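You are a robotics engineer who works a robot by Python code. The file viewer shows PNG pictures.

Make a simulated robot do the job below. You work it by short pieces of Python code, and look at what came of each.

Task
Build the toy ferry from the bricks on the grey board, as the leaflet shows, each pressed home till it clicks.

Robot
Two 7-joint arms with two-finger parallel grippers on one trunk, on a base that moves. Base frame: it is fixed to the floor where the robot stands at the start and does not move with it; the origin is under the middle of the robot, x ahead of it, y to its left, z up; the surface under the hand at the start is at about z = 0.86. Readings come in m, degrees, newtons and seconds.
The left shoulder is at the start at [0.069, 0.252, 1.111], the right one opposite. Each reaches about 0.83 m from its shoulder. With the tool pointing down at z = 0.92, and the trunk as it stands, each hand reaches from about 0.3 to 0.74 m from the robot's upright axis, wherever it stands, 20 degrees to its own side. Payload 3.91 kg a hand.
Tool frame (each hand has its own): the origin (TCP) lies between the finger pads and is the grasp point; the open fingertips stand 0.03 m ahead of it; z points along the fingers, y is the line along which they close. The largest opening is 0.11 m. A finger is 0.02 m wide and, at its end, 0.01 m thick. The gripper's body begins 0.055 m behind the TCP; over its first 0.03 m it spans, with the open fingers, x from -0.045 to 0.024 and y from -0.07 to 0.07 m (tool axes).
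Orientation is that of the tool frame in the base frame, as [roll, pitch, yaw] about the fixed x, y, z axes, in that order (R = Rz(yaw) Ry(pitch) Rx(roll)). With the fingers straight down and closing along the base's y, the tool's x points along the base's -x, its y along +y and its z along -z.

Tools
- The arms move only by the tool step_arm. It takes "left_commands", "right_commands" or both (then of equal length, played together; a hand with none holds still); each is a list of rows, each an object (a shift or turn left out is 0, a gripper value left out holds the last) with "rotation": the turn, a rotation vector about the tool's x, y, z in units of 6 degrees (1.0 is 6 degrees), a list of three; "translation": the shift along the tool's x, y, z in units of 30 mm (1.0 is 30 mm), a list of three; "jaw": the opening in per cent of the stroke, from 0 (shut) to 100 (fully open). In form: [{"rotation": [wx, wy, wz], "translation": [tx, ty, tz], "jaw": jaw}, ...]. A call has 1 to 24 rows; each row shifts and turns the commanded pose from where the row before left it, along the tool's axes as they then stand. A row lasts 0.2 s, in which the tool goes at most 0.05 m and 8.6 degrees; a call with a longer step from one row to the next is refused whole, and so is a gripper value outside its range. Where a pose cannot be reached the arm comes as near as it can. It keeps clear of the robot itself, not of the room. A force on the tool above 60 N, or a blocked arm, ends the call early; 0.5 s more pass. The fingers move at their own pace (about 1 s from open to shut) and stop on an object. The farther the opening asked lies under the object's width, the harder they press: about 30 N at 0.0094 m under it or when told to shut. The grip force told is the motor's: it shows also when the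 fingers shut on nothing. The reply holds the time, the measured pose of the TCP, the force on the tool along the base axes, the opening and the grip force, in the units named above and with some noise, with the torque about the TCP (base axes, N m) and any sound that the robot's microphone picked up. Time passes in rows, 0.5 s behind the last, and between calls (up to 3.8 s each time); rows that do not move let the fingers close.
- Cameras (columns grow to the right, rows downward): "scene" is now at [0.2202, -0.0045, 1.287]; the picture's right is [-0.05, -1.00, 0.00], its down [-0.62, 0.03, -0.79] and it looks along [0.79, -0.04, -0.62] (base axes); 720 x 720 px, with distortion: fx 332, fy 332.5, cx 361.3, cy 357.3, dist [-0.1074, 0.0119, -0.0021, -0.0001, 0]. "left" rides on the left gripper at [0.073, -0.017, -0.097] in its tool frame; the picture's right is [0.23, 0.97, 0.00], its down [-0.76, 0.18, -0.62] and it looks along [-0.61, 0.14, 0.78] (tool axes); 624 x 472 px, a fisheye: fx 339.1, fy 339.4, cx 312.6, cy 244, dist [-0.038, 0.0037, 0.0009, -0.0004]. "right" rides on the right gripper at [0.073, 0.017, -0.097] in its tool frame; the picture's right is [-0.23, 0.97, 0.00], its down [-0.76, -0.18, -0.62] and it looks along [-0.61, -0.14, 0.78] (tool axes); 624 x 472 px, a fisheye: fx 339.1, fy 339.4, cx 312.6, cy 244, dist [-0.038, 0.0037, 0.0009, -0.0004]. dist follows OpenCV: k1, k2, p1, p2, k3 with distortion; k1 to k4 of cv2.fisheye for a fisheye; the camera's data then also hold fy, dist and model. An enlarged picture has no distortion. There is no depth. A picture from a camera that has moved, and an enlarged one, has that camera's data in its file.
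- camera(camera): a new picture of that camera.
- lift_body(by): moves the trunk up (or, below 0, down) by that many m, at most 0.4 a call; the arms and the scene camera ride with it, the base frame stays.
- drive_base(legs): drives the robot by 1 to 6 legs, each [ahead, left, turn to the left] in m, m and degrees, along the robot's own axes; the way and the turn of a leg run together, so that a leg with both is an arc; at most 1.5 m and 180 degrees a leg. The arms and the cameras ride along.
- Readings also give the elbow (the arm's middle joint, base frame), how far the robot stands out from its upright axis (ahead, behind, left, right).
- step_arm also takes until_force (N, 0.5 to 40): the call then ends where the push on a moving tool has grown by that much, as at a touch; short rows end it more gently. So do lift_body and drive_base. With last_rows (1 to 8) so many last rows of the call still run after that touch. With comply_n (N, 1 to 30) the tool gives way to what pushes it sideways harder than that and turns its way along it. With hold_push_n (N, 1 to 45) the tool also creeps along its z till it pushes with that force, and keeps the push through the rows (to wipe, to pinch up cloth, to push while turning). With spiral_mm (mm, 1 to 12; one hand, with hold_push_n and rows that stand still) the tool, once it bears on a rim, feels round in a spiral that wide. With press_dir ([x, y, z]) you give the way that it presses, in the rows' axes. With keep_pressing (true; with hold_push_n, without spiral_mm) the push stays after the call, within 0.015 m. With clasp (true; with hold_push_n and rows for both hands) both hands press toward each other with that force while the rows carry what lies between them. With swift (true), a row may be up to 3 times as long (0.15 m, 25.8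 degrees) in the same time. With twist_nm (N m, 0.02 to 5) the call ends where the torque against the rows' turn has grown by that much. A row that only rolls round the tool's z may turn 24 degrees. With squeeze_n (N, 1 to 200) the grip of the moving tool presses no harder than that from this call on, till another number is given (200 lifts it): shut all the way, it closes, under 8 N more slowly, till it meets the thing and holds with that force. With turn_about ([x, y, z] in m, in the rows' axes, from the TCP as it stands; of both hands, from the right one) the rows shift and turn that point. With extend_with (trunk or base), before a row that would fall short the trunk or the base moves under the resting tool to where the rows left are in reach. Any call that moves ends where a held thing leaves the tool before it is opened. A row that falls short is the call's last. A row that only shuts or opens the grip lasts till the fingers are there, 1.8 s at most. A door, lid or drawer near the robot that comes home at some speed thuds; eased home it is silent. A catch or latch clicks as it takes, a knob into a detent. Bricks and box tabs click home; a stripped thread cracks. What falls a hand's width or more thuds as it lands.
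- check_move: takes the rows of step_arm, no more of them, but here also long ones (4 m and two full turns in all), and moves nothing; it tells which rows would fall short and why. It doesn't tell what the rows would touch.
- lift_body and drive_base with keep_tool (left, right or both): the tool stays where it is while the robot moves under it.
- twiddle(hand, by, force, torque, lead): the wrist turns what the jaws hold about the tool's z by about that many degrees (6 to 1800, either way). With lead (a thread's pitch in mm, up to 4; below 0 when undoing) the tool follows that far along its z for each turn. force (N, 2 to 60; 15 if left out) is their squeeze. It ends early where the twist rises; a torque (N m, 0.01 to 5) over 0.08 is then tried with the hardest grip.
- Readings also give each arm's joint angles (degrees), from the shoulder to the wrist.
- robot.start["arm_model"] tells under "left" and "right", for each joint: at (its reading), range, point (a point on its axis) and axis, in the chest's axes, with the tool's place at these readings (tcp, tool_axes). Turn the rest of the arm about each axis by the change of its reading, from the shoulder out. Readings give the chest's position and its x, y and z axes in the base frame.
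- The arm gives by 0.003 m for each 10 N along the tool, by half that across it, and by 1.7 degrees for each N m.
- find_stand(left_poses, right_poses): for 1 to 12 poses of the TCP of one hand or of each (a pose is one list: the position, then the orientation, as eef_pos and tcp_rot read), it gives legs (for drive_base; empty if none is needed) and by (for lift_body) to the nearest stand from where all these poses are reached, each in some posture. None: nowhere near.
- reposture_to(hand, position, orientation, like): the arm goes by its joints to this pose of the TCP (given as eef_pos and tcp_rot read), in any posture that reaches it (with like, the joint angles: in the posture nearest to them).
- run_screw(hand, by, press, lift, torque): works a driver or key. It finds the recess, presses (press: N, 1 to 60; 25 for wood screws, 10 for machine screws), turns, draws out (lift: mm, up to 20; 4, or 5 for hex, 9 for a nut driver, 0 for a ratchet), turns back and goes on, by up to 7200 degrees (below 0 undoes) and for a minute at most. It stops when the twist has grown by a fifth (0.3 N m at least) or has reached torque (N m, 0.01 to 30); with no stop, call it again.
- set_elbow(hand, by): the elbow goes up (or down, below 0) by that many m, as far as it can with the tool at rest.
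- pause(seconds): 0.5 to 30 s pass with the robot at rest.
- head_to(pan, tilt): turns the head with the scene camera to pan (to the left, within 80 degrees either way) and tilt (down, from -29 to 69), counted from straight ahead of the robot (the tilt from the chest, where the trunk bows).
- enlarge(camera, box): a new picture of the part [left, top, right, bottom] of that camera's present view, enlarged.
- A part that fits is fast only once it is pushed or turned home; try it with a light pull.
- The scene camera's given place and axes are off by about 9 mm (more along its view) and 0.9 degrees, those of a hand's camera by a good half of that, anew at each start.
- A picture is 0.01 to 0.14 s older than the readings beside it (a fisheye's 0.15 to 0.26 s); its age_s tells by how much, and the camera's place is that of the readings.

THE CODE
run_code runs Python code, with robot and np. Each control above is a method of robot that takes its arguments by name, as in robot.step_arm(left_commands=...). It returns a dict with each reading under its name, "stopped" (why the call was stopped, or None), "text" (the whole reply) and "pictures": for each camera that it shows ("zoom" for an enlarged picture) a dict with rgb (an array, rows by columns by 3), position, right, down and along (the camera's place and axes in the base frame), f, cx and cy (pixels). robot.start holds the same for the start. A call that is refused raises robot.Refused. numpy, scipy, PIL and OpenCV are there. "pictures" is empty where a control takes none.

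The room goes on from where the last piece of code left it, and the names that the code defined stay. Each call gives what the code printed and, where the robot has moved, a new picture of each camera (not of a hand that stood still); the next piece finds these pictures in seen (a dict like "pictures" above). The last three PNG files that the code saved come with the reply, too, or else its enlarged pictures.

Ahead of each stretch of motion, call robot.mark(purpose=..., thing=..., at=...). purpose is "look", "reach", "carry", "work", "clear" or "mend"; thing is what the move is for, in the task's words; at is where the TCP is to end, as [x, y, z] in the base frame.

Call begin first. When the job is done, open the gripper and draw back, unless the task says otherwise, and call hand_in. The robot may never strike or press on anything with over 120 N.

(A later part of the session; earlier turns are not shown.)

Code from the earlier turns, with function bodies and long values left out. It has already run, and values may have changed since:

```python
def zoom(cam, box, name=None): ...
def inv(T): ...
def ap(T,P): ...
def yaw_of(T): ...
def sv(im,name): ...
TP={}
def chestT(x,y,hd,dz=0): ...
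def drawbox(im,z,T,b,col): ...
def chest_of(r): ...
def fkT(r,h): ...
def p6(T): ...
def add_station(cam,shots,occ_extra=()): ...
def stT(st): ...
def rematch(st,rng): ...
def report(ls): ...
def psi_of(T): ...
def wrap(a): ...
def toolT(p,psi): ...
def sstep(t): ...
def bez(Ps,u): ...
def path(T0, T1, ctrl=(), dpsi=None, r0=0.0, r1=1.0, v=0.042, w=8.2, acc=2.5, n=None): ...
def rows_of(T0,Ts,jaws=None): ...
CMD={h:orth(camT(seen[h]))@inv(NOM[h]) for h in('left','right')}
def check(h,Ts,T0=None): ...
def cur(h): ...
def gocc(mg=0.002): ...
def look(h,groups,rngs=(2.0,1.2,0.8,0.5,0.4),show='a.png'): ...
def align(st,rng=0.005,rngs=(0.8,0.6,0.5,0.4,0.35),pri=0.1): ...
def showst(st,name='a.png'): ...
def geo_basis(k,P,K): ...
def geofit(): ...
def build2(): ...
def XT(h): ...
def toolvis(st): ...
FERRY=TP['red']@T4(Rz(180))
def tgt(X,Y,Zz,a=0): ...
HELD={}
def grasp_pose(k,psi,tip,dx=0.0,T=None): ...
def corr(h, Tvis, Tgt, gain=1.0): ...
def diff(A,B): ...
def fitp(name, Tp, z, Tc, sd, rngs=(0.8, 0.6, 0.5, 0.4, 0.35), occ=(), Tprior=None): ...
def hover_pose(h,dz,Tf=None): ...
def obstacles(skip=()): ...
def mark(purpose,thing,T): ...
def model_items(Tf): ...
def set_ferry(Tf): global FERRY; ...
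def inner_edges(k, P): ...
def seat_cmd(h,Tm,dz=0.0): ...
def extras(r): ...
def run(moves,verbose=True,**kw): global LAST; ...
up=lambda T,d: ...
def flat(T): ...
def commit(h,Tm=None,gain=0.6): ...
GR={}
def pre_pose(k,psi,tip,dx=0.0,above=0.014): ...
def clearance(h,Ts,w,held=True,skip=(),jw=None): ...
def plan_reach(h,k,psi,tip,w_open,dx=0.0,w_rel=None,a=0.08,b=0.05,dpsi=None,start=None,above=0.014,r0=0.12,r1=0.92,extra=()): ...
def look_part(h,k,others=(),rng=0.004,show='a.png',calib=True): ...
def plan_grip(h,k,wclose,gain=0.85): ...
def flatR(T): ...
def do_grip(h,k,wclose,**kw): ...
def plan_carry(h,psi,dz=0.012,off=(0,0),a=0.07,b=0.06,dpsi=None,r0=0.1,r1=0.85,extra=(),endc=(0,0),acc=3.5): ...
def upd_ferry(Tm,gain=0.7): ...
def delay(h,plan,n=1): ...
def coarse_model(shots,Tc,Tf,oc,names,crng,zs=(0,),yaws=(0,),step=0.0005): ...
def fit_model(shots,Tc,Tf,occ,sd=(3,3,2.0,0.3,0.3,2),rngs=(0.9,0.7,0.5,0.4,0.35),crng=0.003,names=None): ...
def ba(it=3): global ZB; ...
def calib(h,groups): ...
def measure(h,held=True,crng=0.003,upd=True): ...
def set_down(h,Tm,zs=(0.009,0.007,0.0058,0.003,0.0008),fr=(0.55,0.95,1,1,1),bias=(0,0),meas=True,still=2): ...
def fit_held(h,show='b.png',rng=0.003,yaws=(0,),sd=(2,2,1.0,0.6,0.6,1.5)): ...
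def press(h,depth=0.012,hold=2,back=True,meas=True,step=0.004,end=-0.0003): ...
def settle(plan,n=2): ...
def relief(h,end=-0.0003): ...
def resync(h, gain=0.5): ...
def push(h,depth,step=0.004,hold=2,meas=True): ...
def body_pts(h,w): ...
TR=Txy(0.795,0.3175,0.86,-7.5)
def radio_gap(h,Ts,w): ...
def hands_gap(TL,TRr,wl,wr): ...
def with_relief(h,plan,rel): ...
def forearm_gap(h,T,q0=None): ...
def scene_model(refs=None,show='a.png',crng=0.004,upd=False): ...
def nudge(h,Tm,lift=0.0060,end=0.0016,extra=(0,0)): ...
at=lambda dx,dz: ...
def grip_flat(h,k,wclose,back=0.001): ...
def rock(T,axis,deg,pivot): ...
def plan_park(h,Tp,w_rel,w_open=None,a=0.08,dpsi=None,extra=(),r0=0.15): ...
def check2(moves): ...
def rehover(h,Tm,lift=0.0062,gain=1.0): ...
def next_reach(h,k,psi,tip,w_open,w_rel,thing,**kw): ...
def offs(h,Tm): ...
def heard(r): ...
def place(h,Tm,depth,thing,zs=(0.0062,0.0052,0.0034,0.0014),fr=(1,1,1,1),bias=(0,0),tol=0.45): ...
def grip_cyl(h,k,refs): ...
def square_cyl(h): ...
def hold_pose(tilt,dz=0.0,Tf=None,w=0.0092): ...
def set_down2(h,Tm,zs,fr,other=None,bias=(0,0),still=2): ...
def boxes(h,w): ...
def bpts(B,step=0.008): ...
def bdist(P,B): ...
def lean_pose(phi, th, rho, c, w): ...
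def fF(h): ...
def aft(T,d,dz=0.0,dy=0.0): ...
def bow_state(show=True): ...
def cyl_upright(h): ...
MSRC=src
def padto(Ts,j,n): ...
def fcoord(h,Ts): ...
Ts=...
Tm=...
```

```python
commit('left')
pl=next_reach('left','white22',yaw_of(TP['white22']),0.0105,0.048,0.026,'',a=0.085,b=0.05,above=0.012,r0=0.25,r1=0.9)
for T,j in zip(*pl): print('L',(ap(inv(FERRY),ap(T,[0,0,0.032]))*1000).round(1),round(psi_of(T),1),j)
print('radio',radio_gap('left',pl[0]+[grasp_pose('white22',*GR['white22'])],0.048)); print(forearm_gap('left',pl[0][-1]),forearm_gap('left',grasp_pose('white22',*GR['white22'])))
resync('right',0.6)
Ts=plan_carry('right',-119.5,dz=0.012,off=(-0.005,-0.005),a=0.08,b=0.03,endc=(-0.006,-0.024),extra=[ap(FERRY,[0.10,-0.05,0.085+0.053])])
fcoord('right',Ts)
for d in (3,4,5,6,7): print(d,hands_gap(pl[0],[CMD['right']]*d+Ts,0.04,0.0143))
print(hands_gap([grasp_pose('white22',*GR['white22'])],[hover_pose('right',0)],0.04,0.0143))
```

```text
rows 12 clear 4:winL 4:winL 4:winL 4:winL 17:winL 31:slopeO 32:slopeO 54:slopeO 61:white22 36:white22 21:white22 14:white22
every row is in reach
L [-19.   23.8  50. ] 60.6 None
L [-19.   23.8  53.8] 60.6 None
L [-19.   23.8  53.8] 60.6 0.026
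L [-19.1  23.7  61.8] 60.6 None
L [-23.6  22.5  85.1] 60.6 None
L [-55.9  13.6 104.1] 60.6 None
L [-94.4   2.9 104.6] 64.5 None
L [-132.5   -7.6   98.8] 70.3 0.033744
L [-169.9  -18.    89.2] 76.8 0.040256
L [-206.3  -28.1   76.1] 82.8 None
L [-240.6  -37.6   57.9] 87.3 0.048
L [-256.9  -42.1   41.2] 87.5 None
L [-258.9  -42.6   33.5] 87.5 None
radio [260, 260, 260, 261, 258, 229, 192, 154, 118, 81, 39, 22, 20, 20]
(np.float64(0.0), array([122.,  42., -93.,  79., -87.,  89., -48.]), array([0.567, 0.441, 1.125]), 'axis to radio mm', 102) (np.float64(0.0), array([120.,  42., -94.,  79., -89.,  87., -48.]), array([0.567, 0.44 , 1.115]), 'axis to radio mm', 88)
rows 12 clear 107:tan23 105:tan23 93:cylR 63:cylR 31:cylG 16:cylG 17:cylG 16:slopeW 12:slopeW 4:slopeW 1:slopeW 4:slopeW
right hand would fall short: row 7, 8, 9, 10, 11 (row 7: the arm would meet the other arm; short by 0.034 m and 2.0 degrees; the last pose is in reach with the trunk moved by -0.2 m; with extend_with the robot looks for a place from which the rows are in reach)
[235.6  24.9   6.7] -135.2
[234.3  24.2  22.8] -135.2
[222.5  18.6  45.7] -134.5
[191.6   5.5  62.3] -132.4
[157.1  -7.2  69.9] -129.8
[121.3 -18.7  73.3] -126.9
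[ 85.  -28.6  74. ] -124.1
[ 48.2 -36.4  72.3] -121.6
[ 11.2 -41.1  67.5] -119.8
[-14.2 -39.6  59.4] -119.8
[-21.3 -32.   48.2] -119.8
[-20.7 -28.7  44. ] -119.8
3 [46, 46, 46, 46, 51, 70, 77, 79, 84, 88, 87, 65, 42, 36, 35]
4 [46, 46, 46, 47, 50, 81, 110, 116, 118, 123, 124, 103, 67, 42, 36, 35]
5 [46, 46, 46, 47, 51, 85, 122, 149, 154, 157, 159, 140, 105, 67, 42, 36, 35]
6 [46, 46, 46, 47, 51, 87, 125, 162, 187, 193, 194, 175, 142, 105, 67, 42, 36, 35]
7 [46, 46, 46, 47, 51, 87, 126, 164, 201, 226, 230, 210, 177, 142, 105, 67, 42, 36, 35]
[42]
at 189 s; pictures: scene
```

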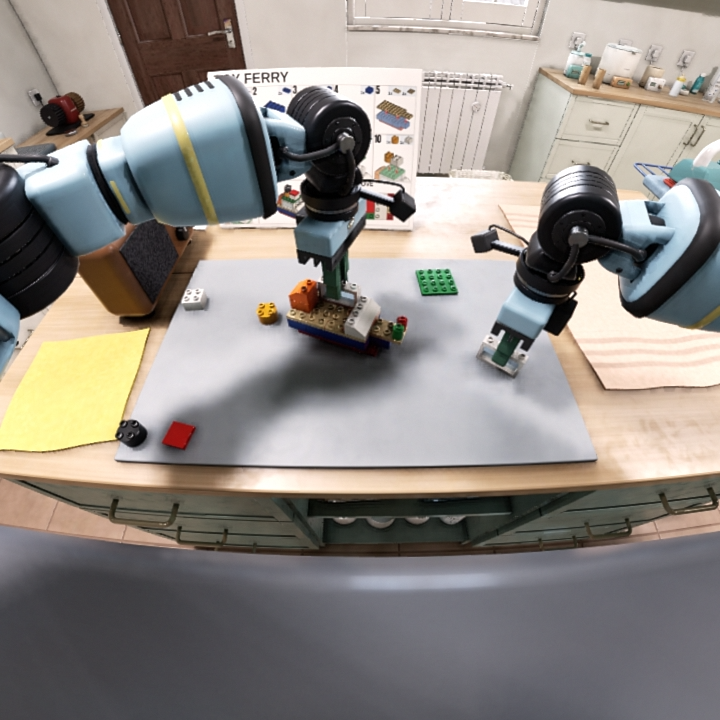

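```python
Ts=plan_carry('right',-119.5,dz=0.012,off=(-0.005,-0.005),a=0.08,b=0.036,endc=(-0.018,-0.03),extra=[ap(FERRY,[0.10,-0.055,0.085+0.053])])
fcoord('right',Ts)
pr=delay('right',(Ts,[None]*len(Ts)),4)
print(hands_gap(pl[0],pr[0],0.04,0.0143)); print(check2({'left':pl,'right':pr}))
print(TR.round(3))
sv(zoom('scene',[60,150,260,350])['rgb'],'a.png')
```

```text
rows 12 clear 107:tan23 105:tan23 92:cylR 61:cylR 29:cylG 18:cylG 19:cylG 19:slopeW 15:slopeW 7:slopeW 5:slopeW 4:slopeW
right hand would fall short: row 7, 8, 9, 10, 11 (row 7: the arm would meet the other arm; short by 0.037 m and 3.0 degrees; the last pose is in reach with the trunk moved by -0.2 m; with extend_with the robot looks for a place from which the rows are in reach)
[235.6  24.8   6.9] -135.2
[234.2  24.1  23.4] -135.2
[221.5  17.7  46.5] -134.5
[189.7   3.7  63.1] -132.4
[154.2  -9.8  70.9] -129.8
[117.6 -21.9  74.8] -126.9
[ 80.2 -32.3  76. ] -124.1
[ 42.4 -40.4  74.9] -121.6
[  4.2 -44.9  70.3] -119.8
[-21.  -41.6  60.5] -119.8
[-22.6 -32.1  48. ] -119.8
[-20.7 -28.7  44. ] -119.8
[46, 46, 46, 47, 50, 81, 109, 114, 115, 119, 120, 97, 60, 35, 34, 35]
every row is in reach
[[ 0.991  0.131  0.     0.795]
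 [-0.131  0.991  0.     0.318]
 [ 0.     0.     1.     0.86 ]
 [ 0.     0.     0.     1.   ]]
at 189 s; pictures: scene, a.png
```

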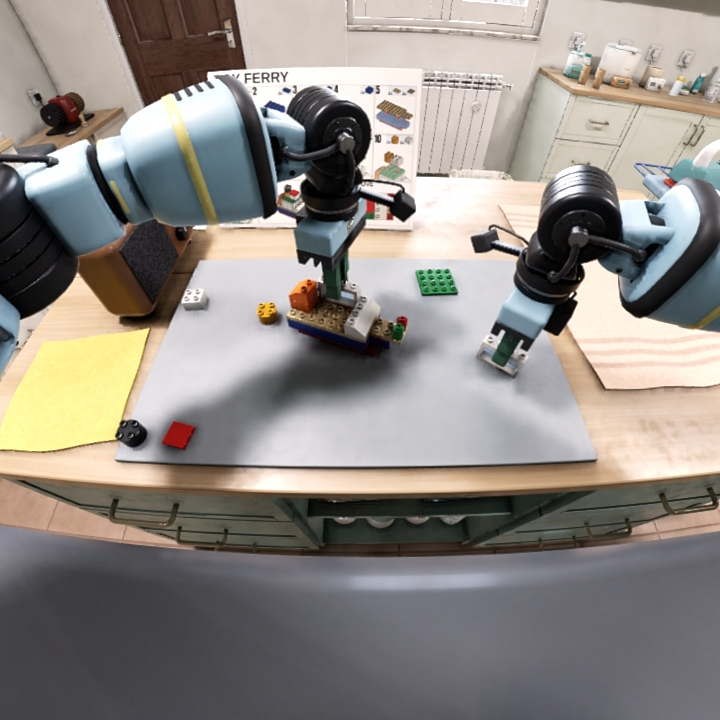

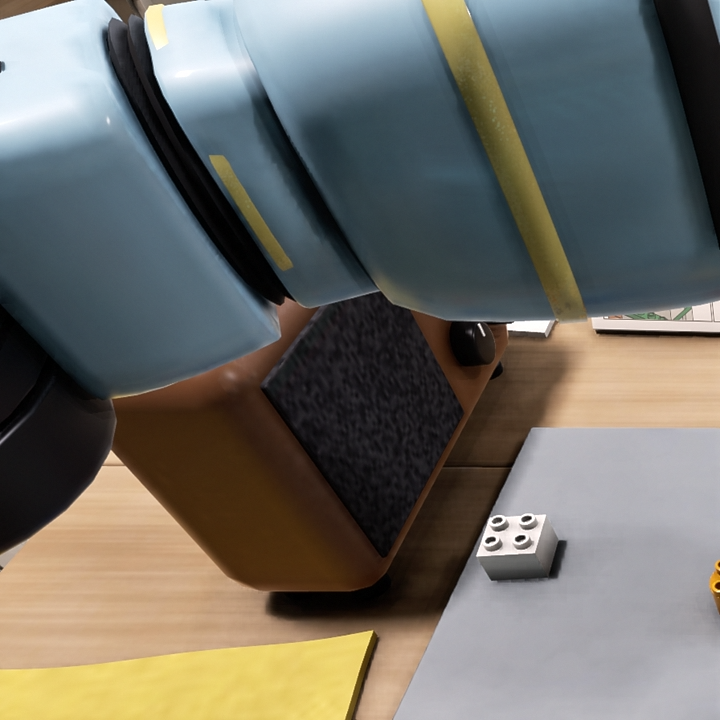

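```python
pl=next_reach('left','white22',yaw_of(TP['white22']),0.0105,0.048,0.026,'',dx=0.001,a=0.085,b=0.05,above=0.012,r0=0.25,r1=0.9)
print(check2({'left':pl,'right':pr}))
mark('carry','window frame, starboard side',hover_pose('right',0))
r=run({'left':settle(pl,3),'right':settle(pr,4)})
Hw=HELD['right'][1].copy()
src=MSRC.replace("else (1,1,0.7,0.5,0.5,1))","else ((1,1,0.3,0.15,0.15,1) if MOD[HELD[h][0]]['kind']=='win' else (1,1,0.7,0.5,0.5,1)))"); exec(src); MSRC=src
Tm=measure('right')
T1=look_part('left','white22',calib=False,show='b.png'); resync('left',0.5)
```

```text
rows 12 clear 4:winL 4:winL 4:winL 4:winL 17:winL 31:slopeO 32:slopeO 54:slopeO 62:white22 36:white22 21:white22 14:white22
every row is in reach
every row is in reach
left t 193.1 rows 20 pos [0.8062, 0.2451, 0.9331] meas-cmd [ 0.24  0.72 -0.08  0.01  0.2  -0.17] F [0.3, -0.1, -0.5] M [-0.01, -0.01, -0.01] w 0.0484 gf 0.1 q [121.9, 41.7, -92.9, 79.0, -87.5, 89.7, -47.6] elb [0.5676, 0.4396, 1.1278]
right t 193.1 rows 20 pos [0.6984, 0.0315, 0.964] meas-cmd [-0.79  0.03 -0.73 -0.14 -0.04 -0.2 ] F [0.2, -0.2, 0.0] M [-0.02, -0.02, 0.02] w 0.0143 gf 29.8 q [119.7, -1.0, -83.3, 71.2, -91.4, 96.7, 4.2] elb [0.5406, -0.2279, 1.1167]
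held winR pos [ 0.46 -0.14 53.12] tilt [ 0.33 -0.26] yaw -0.04 rms 0.07 220 over board 43.8
model coarse [-1.   0.5  1.5  0. ] fit d [-0.8   0.67  0.67  0.13 -0.05  0.15] rms 0.118 N 1017 
model coarse [0. 0. 0. 0.] fit d [ 0.05  0.    0.06 -0.01  0.    0.  ] rms 0.071 N 1652 
>> held vs seat (ferry axes): mm [-5.58 -5.11 11.13] tilt [-0.22 -0.28] yaw -0.3 | tool-cmd [ 0.82  1.34 -0.15 -0.01 -0.15 -0.3 ]
part white22 seen-map [-0.02  0.42 -0.07 -0.02  0.    0.09] rms 0.075 256 | tool-cmd [-0.72 -1.29  0.61 -0.11  0.15 -0.06]
at 193 s; pictures: scene, right, left, a.png, b.png
```

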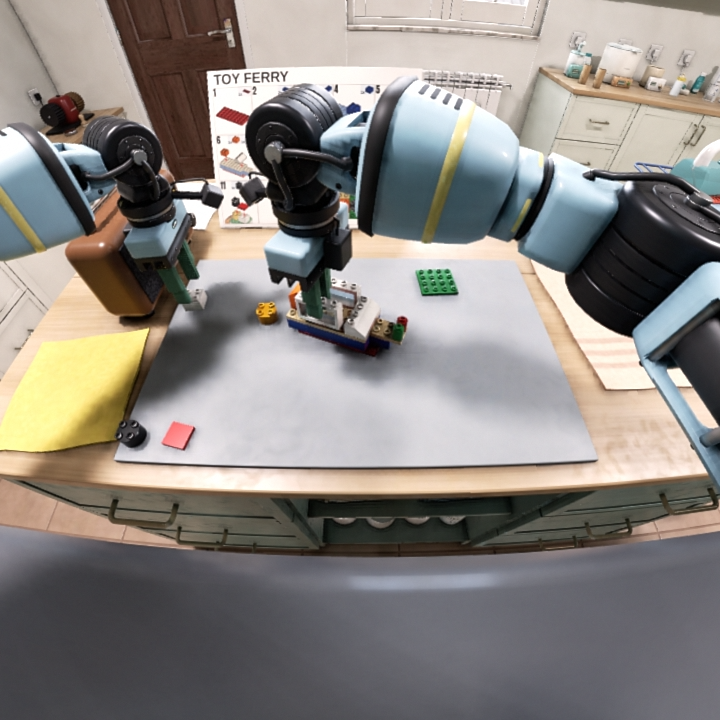

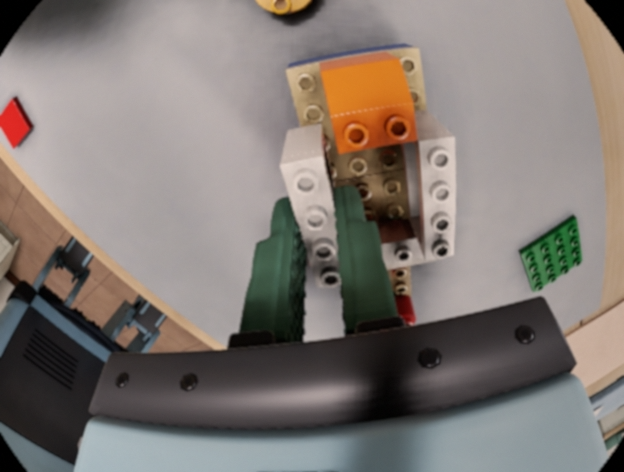

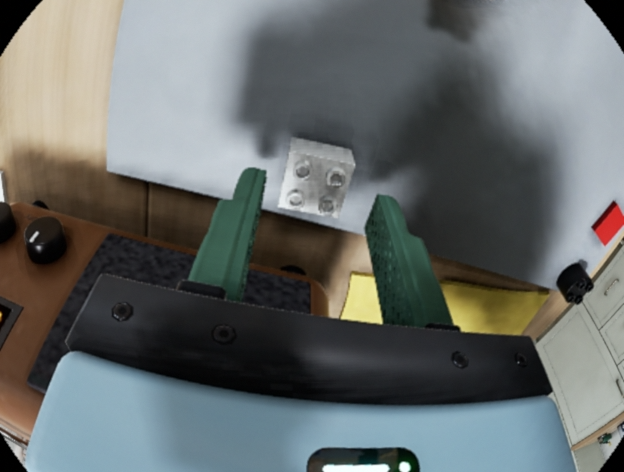

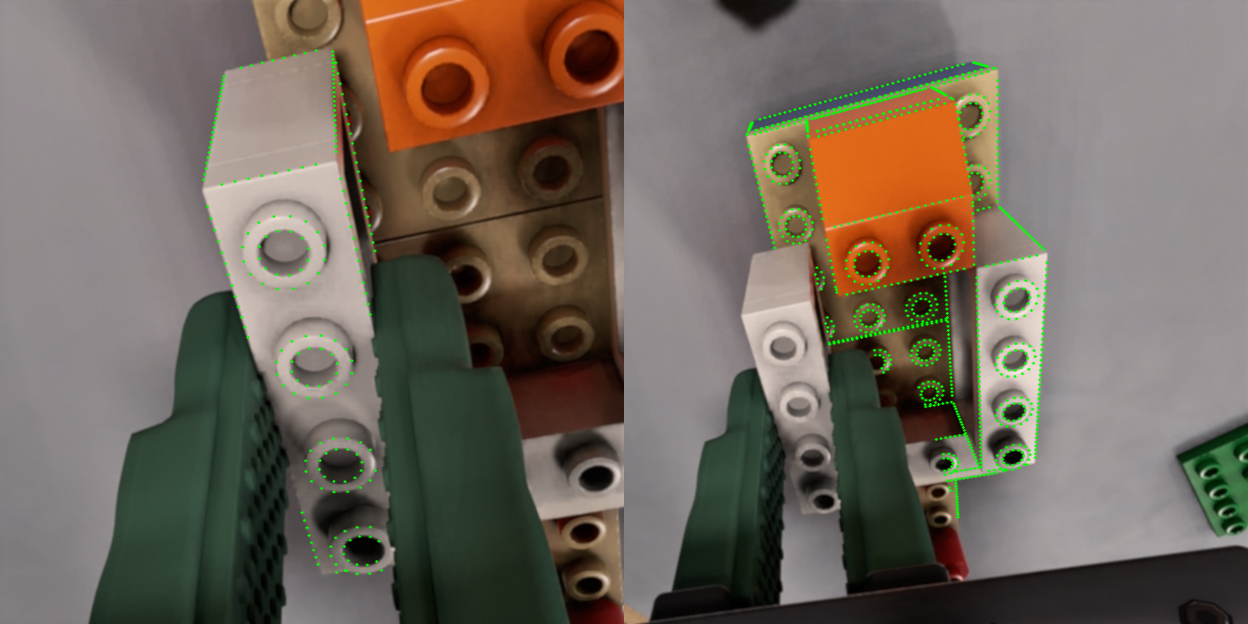

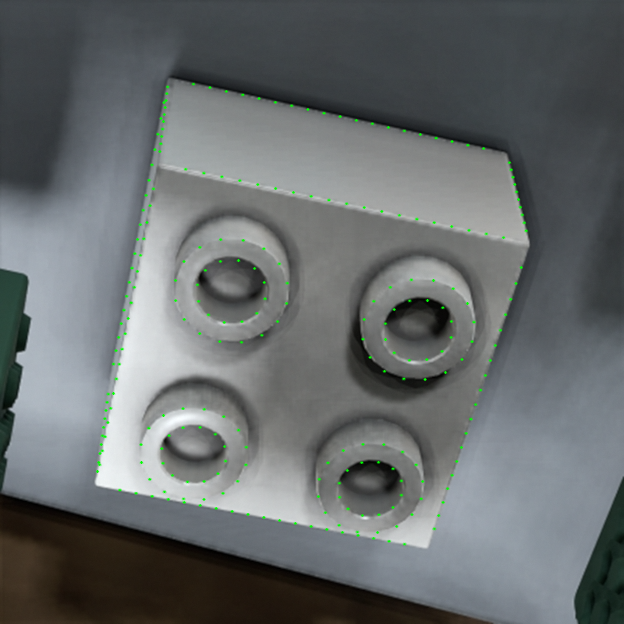

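```python
Tm=place('right',Tm,0.008,'window frame, starboard side',zs=(0.009,0.0072,0.0062,0.0054,0.0036,0.0018),fr=(0.45,0.85,1,1,1,1),bias=(0,0),tol=0.45)
```

```text
right t 194.8 rows 8 pos [0.7006, 0.0246, 0.9558] meas-cmd [-0.45  0.49  0.59 -0.04 -0.27  0.15] F [0.1, -0.2, 3.0] M [0.0, 0.04, -0.02] w 0.0143 gf 29.9 q [118.9, 0.4, -83.6, 72.3, -91.9, 95.7, 3.2] elb [0.5392, -0.2374, 1.1137]
held winR pos [ 0.44 -0.17 53.14] tilt [ 0.33 -0.25] yaw -0.02 rms 0.064 201 over board 35.9
model coarse [-1.  -0.5  0.   0. ] fit d [-1.14 -0.47  0.56  0.09 -0.06  0.07] rms 0.108 N 952 
model coarse [0. 0. 0. 0.] fit d [ 0.08  0.    0.16  0.   -0.03 -0.01] rms 0.067 N 1190 
>> held vs seat (ferry axes): mm [0.05 0.04 3.2 ] tilt [ 0.19 -0.09] yaw 0.15 | tool-cmd [ 0.44  1.88  1.46  0.1  -0.29 -0.06]
** stopped: None ['heard: click']
right t 195.9 rows 5 pos [0.7006, 0.0245, 0.9525] meas-cmd [-0.45  0.39  7.09 -0.08 -0.13  0.05] F [0.7, -0.8, 16.4] M [-0.22, 0.12, 0.0] w 0.0143 gf 29.8 q [118.5, 0.3, -83.8, 71.9, -92.1, 95.6, 3.0] elb [0.5384, -0.238, 1.1099]
mean force [1.4, -0.65, 16.79]
held winR pos [ 0.43 -0.18 53.08] tilt [ 0.4  -0.22] yaw 0.0 rms 0.054 187 over board 32.6
model coarse [-0.5  1.5  0.   0. ] fit d [-0.55  1.19  0.46 -0.1  -0.24  0.07] rms 0.105 N 945 
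model coarse [0. 0. 0. 0.] fit d [ 0.09  0.01  0.11 -0.01 -0.03 -0.  ] rms 0.068 N 1358 
>> held vs seat (ferry axes): mm [-0.05  0.02  0.1 ] tilt [ 0.13 -0.24] yaw 0.08 | tool-cmd [ 1.94  1.47  7.98 -0.03 -0.17 -0.07]
at 196 s; pictures: scene, right, a.png
```

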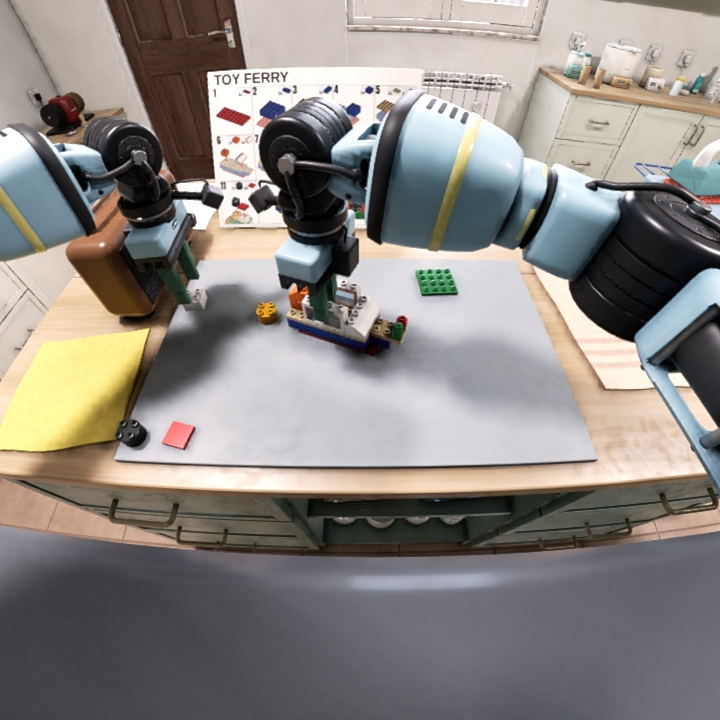

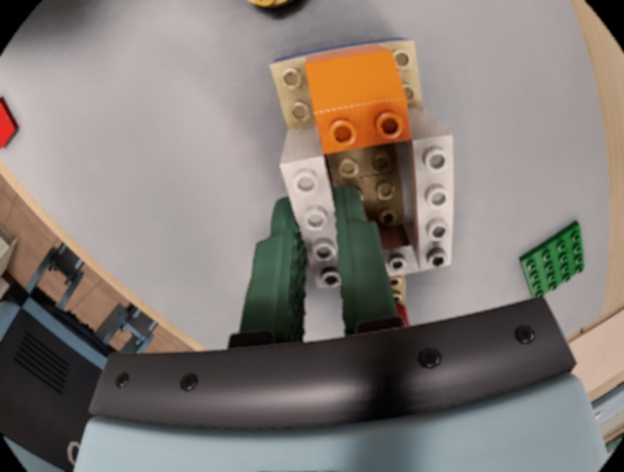

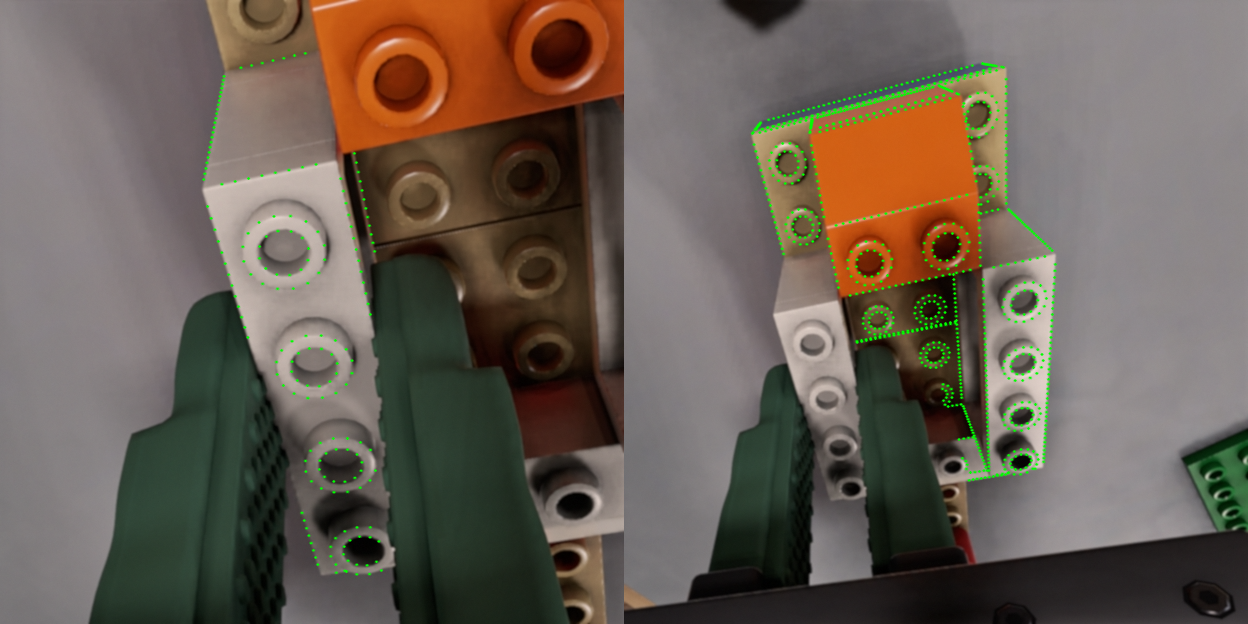

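```python
commit('right')
pr=next_reach('right','green',yaw_of(TP['green'])-180,0.0,0.078,0.026,'',a=0.085,b=0.05,above=0.012,r0=0.25,r1=0.9)
for T,j in zip(*pr): print('R',(ap(inv(FERRY),ap(T,[0,0,0.032]))*1000).round(1),round(psi_of(T),1),j)
TsL,jL,HL=plan_grip('left','white22',0.0185)
pl=delay('left',(TsL,jL),4)
print(hands_gap(pl[0],pr[0],0.04,0.026)); txt=check2({'left':pl,'right':pr}); print(txt)
cl=clearance('right',pr[0],0.0143,held=False,jw=pr[1]); vals=[int(x.split(':')[0]) for x in cl.split()][3:]; print(cl)
assert min(vals)>=3 and 'every row' in txt
mark('reach','green roof plate',grasp_pose('green',*GR['green']))
r=run({'left':pl,'right':settle(pr,3)})
HELD['left']=('white22',HL); fit_held('left',show='b.png')
T1=look_part('right','green',calib=False,show='a.png'); resync('right',0.5)
sv(zoom('scene',[275,260,420,375])['rgb'],'c.png')
```

```text
rows 12 clear 4:winR 4:winR 4:winR 3:winR 14:winR 27:winL 26:winL 34:slopeW 41:slopeW 36:green 20:green 13:green
every row is in reach
R [-13.6 -24.3  49.6] -119.6 None
R [-13.6 -24.3  53.4] -119.6 None
R [-13.6 -24.3  53.4] -119.6 0.026
R [-13.6 -24.2  60.9] -119.6 None
R [-11.7 -21.4  82.9] -119.6 None
R [  4.8   3.7 101.7] -119.6 None
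R [ 25.2  34.7 100.2] -115.8 0.031408
R [45.2 65.2 92.1] -110.1 0.04430400000000001
R [64.6 94.7 80.3] -103.8 0.059696
R [ 83.3 123.2  65.1] -98.0 0.072592
R [100.5 149.4  45. ] -93.6 0.078
R [108.2 161.3  27.9] -93.5 None
R [109.1 162.6  20.7] -93.5 None
grip clear 12:white22 7:white22 7:white22 7:white22
[41, 40, 40, 39, 42, 65, 90, 115, 141, 169, 196, 209, 210]
every row is in reach
0:winR 0:winR 4:winR 4:winR 3:winR 14:winR 27:winL 26:winL 34:slopeW 41:slopeW 36:green 20:green 13:green
left t 199.4 rows 16 pos [0.8061, 0.2459, 0.9076] meas-cmd [-0.36  0.1   0.01 -0.01 -0.3   0.23] F [0.4, -0.7, 0.2] M [0.02, 0.01, 0.02] w 0.0302 gf 29.7 q [119.5, 42.1, -93.4, 79.4, -89.1, 86.9, -47.1] elb [0.5656, 0.4418, 1.1129]
right t 199.4 rows 16 pos [0.8033, -0.1735, 0.9211] meas-cmd [ 0.85  1.45  0.72  0.1  -0.01 -0.08] F [0.7, -0.8, 0.1] M [0.01, 0.04, -0.01] w 0.0775 gf 0.0 q [116.4, 13.2, -84.6, 53.1, -94.7, 92.3, -54.7] elb [0.5276, -0.3119, 1.0972]
held white22 pos [-0.62  0.06 40.7 ] tilt [-0.06 -0.23] yaw 0.14 rms 0.098 193 over board -0.1
part green seen-map [ 0.12 -0.21  0.21 -0.09  0.01 -0.07] rms 0.066 644 | tool-cmd [ 0.83  0.39  0.19  0.25 -0.06 -0.16]
at 199 s; pictures: scene, right, left, b.png, a.png, c.png
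```

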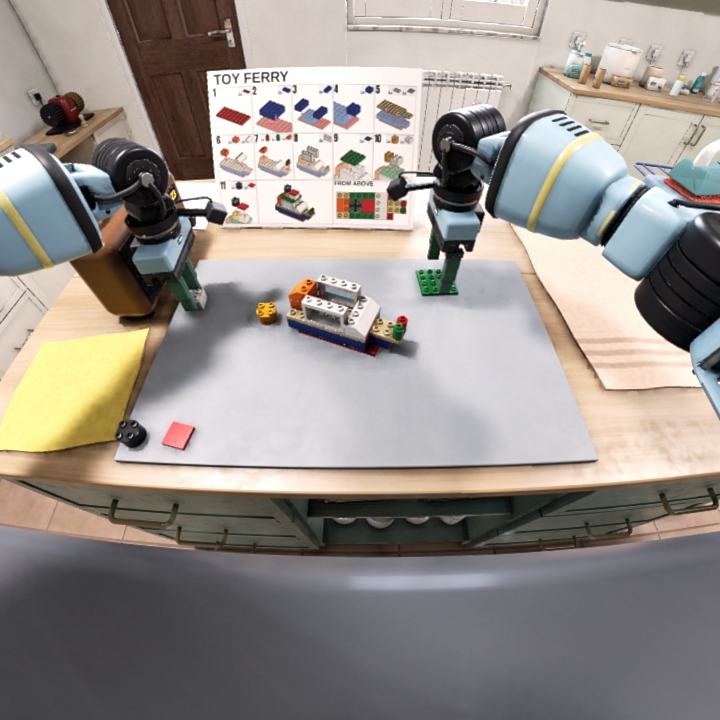

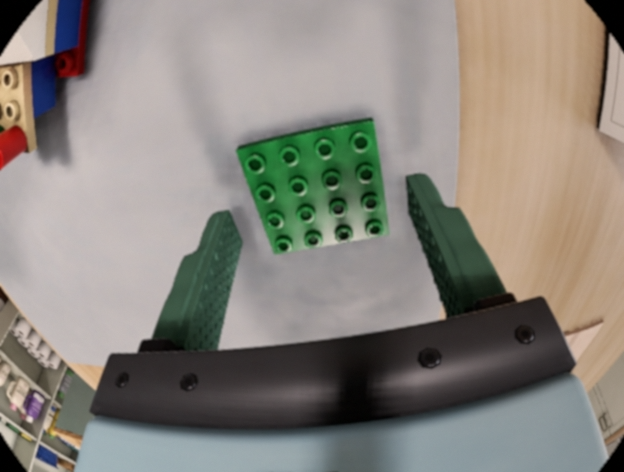

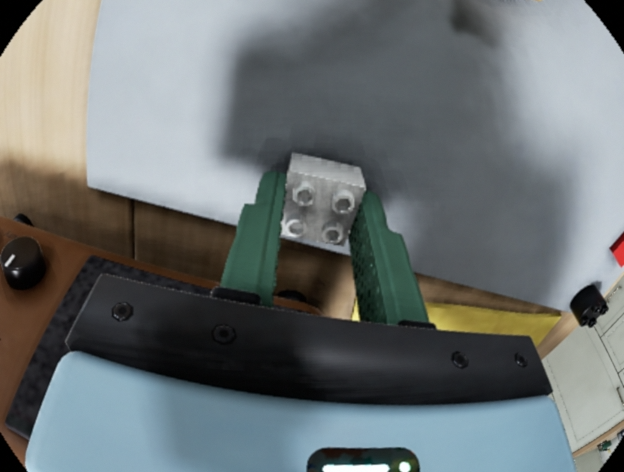

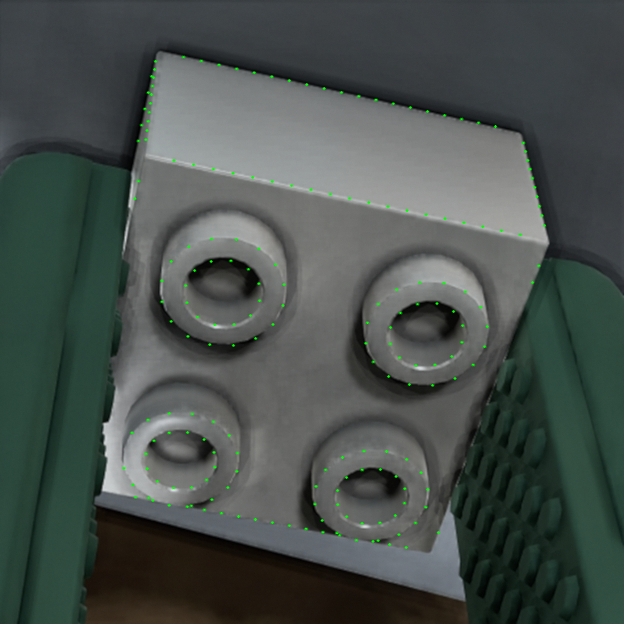

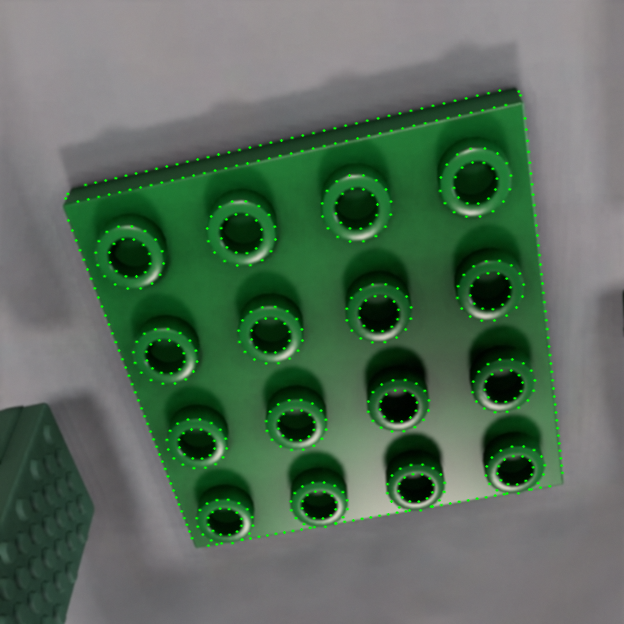

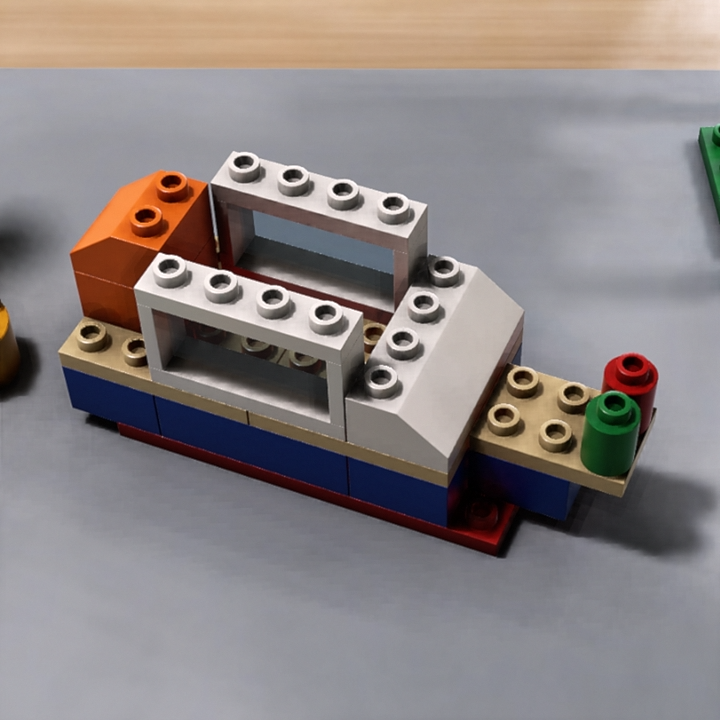

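```python
r=grip_flat('right','green',0.0505)
Tf=scene_model(show='a.png')
print(diff(Tf,FERRY))
```

```text
** stopped: None ['a touch in row 7; it went on from row 9']
right t 202.0 rows 10 pos [0.8028, -0.1754, 0.9016] meas-cmd [ 0.7  -0.14  6.79 -0.31 -0.08  0.15] F [-0.4, 0.5, 0.1] M [0.01, -0.02, 0.0] w 0.0628 gf 30.2 q [114.8, 13.3, -85.3, 53.3, -95.5, 90.8, -54.9] elb [0.5241, -0.3112, 1.093]
tcp z over board minus 30: 3.5
held green pos [ 0.2  -0.36 32.9 ] tilt [-0.09 -0.08] yaw 0.23 rms 0.069 601 over board 0.7
model coarse [ 2.  -1.5  1.5  0. ] fit d [ 1.63 -1.06  0.75 -0.01  0.04  0.15] rms 0.105 N 2310 
[-1.73 -0.89  0.75  0.04 -0.01  0.15]
at 202 s; pictures: scene, right, a.png, b.png
```

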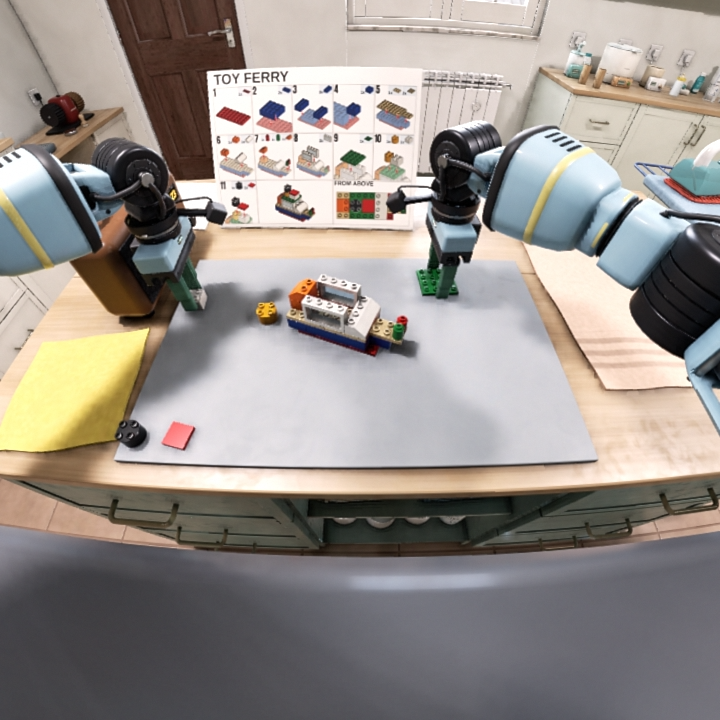

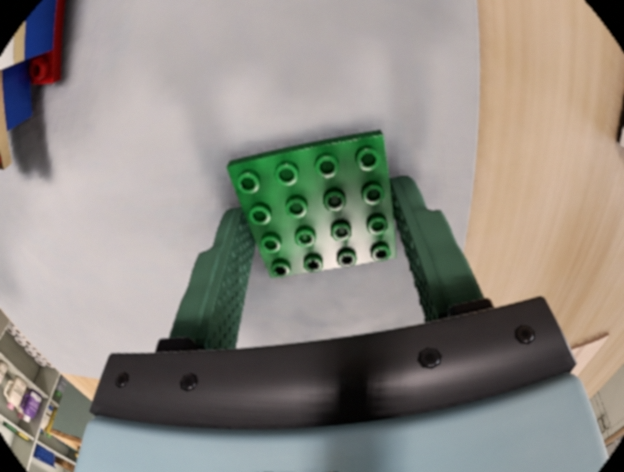

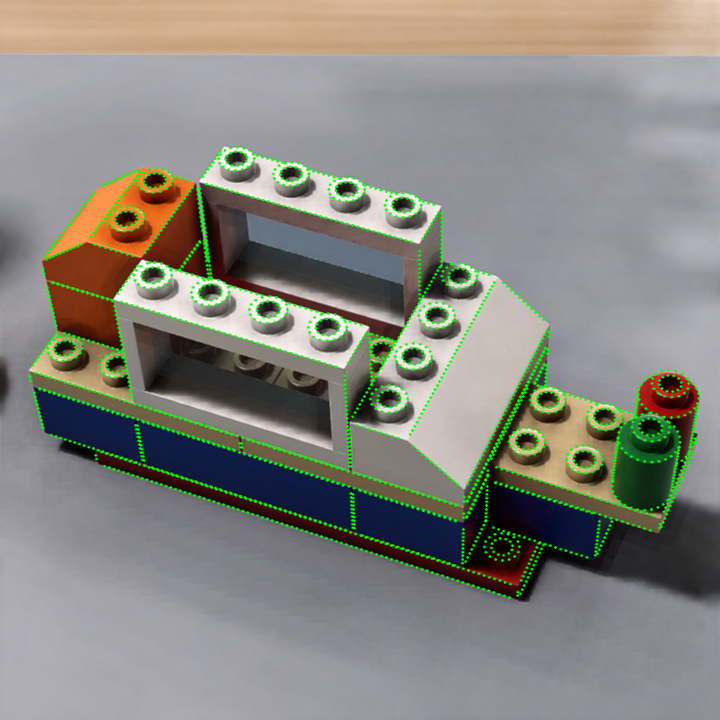

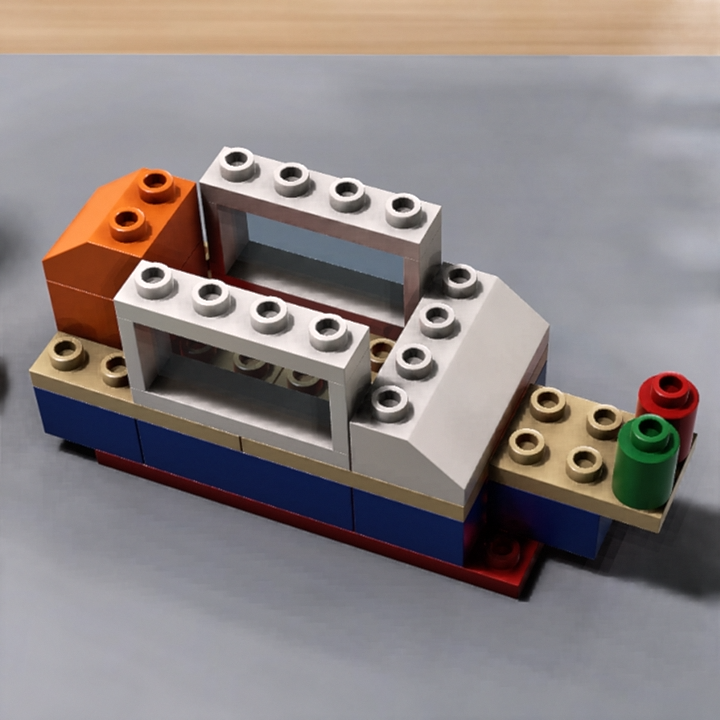

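```python
upd_ferry(Tf,0.5); resync('right',0.5)
Ts=plan_carry('right',-119.5,dz=0.013,a=0.11,b=0.035)
fcoord('right',Ts); g=hands_gap([CMD['left']],Ts,0.03,0.063); print(g)
cl=clearance('right',Ts,0.063); vals=[int(x.split(':')[0]) for x in cl.split()]
assert min(vals)>=6 and min(g)>28 and 'every row' in check('right',Ts)
mark('carry','green roof plate',hover_pose('right',0))
r=run({'right':settle((Ts,None),4)})
Tm=measure('right')
```

```text
rows 11 clear 92:red 92:red 92:red 73:slopeW 55:slopeW 31:winL 27:winL 29:winL 24:winR 13:winR 8:winR
every row is in reach
[108.8 162.7   5.8] -93.4
[108.5 162.3  21.4] -93.4
[105.  157.8  46.6] -95.1
[ 91.  139.6  74.1] -99.5
[ 71.3 113.9  90.4] -104.7
[49.9 86.  99.6] -110.2
[ 28.   57.5 104.2] -115.1
[  5.9  28.6 104.3] -119.0
[-9.6  8.5 99.2] -119.4
[-15.9   0.3  88.6] -119.4
[-16.    0.   83.4] -119.4
[210, 210, 205, 184, 157, 130, 103, 77, 59, 48, 45]
right t 205.1 rows 15 pos [0.7212, 0.0144, 0.9835] meas-cmd [-1.47  0.83 -0.48  0.22 -0.01  0.42] F [0.1, -0.5, -0.9] M [-0.01, -0.02, -0.02] w 0.0628 gf 29.9 q [121.2, -0.5, -81.9, 66.3, -91.1, 98.1, -2.1] elb [0.5367, -0.2347, 1.1311]
held green pos [ 0.16 -0.3  32.99] tilt [ 0.03 -0.13] yaw 0.17 rms 0.072 600 over board 82.1
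model coarse [-1.  -0.5  0.   0. ] fit d [-1.09 -0.24 -0.07  0.03 -0.02  0.01] rms 0.121 N 912 
model coarse [0. 0. 0. 0.] fit d [ 0.06 -0.04  0.21  0.02  0.   -0.1 ] rms 0.077 N 967 
>> held vs seat (ferry axes): mm [-0.23 -0.92 11.57] tilt [ 0.34 -0.01] yaw 0.42 | tool-cmd [-0.61  1.59 -1.21  0.33 -0.12  0.26]
at 205 s; pictures: scene, right, a.png
```

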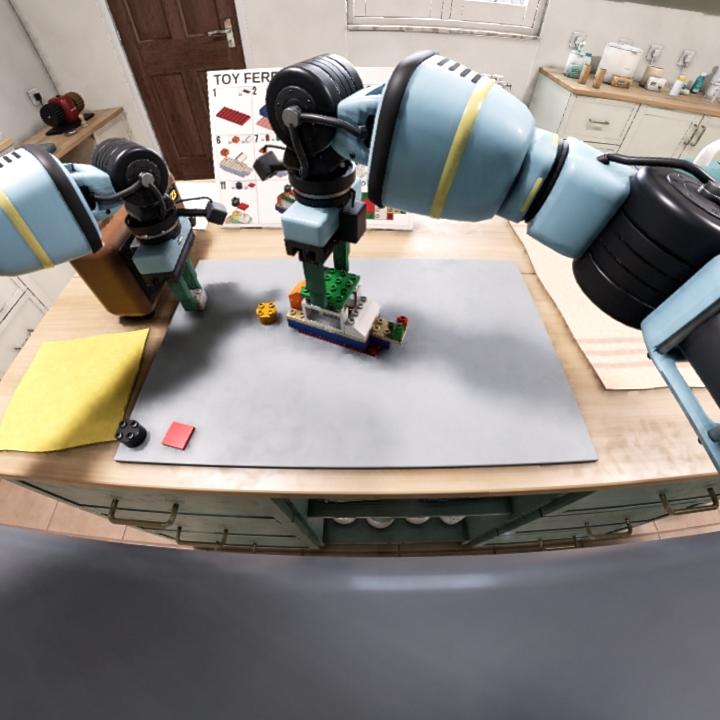

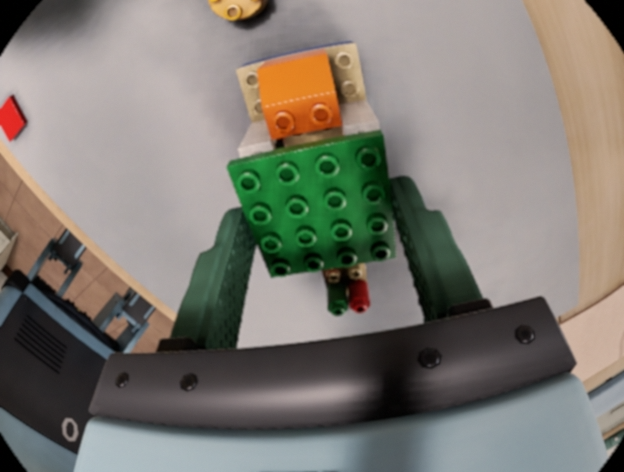

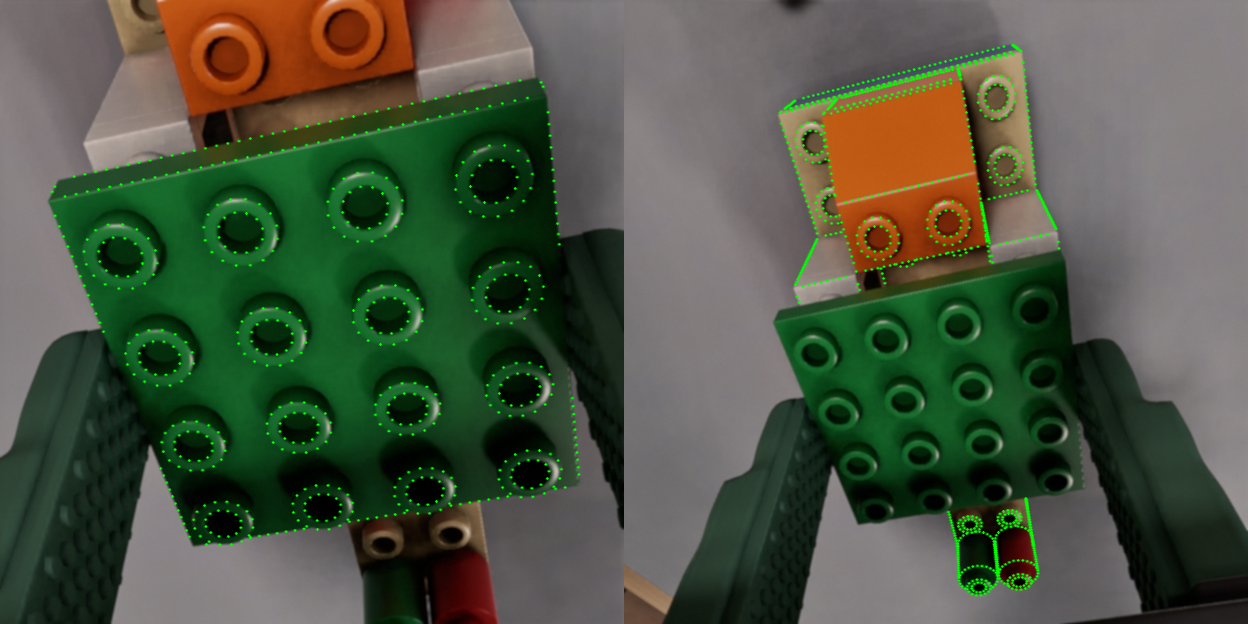

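```python
Tm=place('right',Tm,0.0135,'green roof plate',zs=(0.008,0.0062,0.0052,0.0034,0.0014),fr=(0.8,1,1,1,1),tol=0.45)
print(fF('right'))
```

```text
right t 206.6 rows 7 pos [0.723, 0.0131, 0.9758] meas-cmd [ 0.06 -0.32  2.49  0.   -0.15  0.25] F [0.0, -1.3, 5.1] M [-0.02, 0.04, 0.03] w 0.0628 gf 30.1 q [120.6, -0.8, -82.6, 65.8, -91.6, 97.7, -1.8] elb [0.5386, -0.229, 1.1253]
held green pos [ 0.14 -0.3  33.01] tilt [ 0.06 -0.14] yaw 0.17 rms 0.07 601 over board 74.4
model coarse [-0.5  1.   0.   0. ] fit d [-0.53  0.99  0.68  0.1  -0.05 -0.12] rms 0.121 N 935 
model coarse [0. 0. 0. 0.] fit d [ 0.06 -0.05  0.2   0.02 -0.03 -0.09] rms 0.073 N 1574 
>> held vs seat (ferry axes): mm [ 0.15 -0.03  3.15] tilt [-0.1  -0.25] yaw 0.1 | tool-cmd [ 0.66  0.94  1.78  0.   -0.29  0.1 ]
** stopped: None ['heard: click']
right t 208.1 rows 7 pos [0.7223, 0.0138, 0.9722] meas-cmd [-0.64  0.38 13.79  0.08 -0.42  0.25] F [2.7, -1.7, 26.2] M [-0.04, 0.19, -0.04] w 0.0628 gf 30.0 q [120.2, -0.8, -82.7, 65.7, -91.9, 97.2, -2.0] elb [0.5399, -0.2308, 1.123]
mean force [1.16, -1.36, 25.94]
held green pos [ 0.14 -0.29 32.9 ] tilt [ 0.3  -0.11] yaw 0.14 rms 0.07 601 over board 71.1
model coarse [0.  0.5 1.5 0. ] fit d [ 0.15  0.53  0.99 -0.04  0.04  0.02] rms 0.111 N 918 
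model coarse [0. 0. 0. 0.] fit d [ 0.07 -0.07  0.04  0.01 -0.01 -0.09] rms 0.071 N 1515 
>> held vs seat (ferry axes): mm [ 0.11 -0.05 -0.29] tilt [-0.15 -0.33] yaw 0.11 | tool-cmd [ 0.55  0.22 13.31  0.28 -0.41  0.09]
[ 0.6   1.68 25.94]
at 208 s; pictures: scene, right, a.png
```

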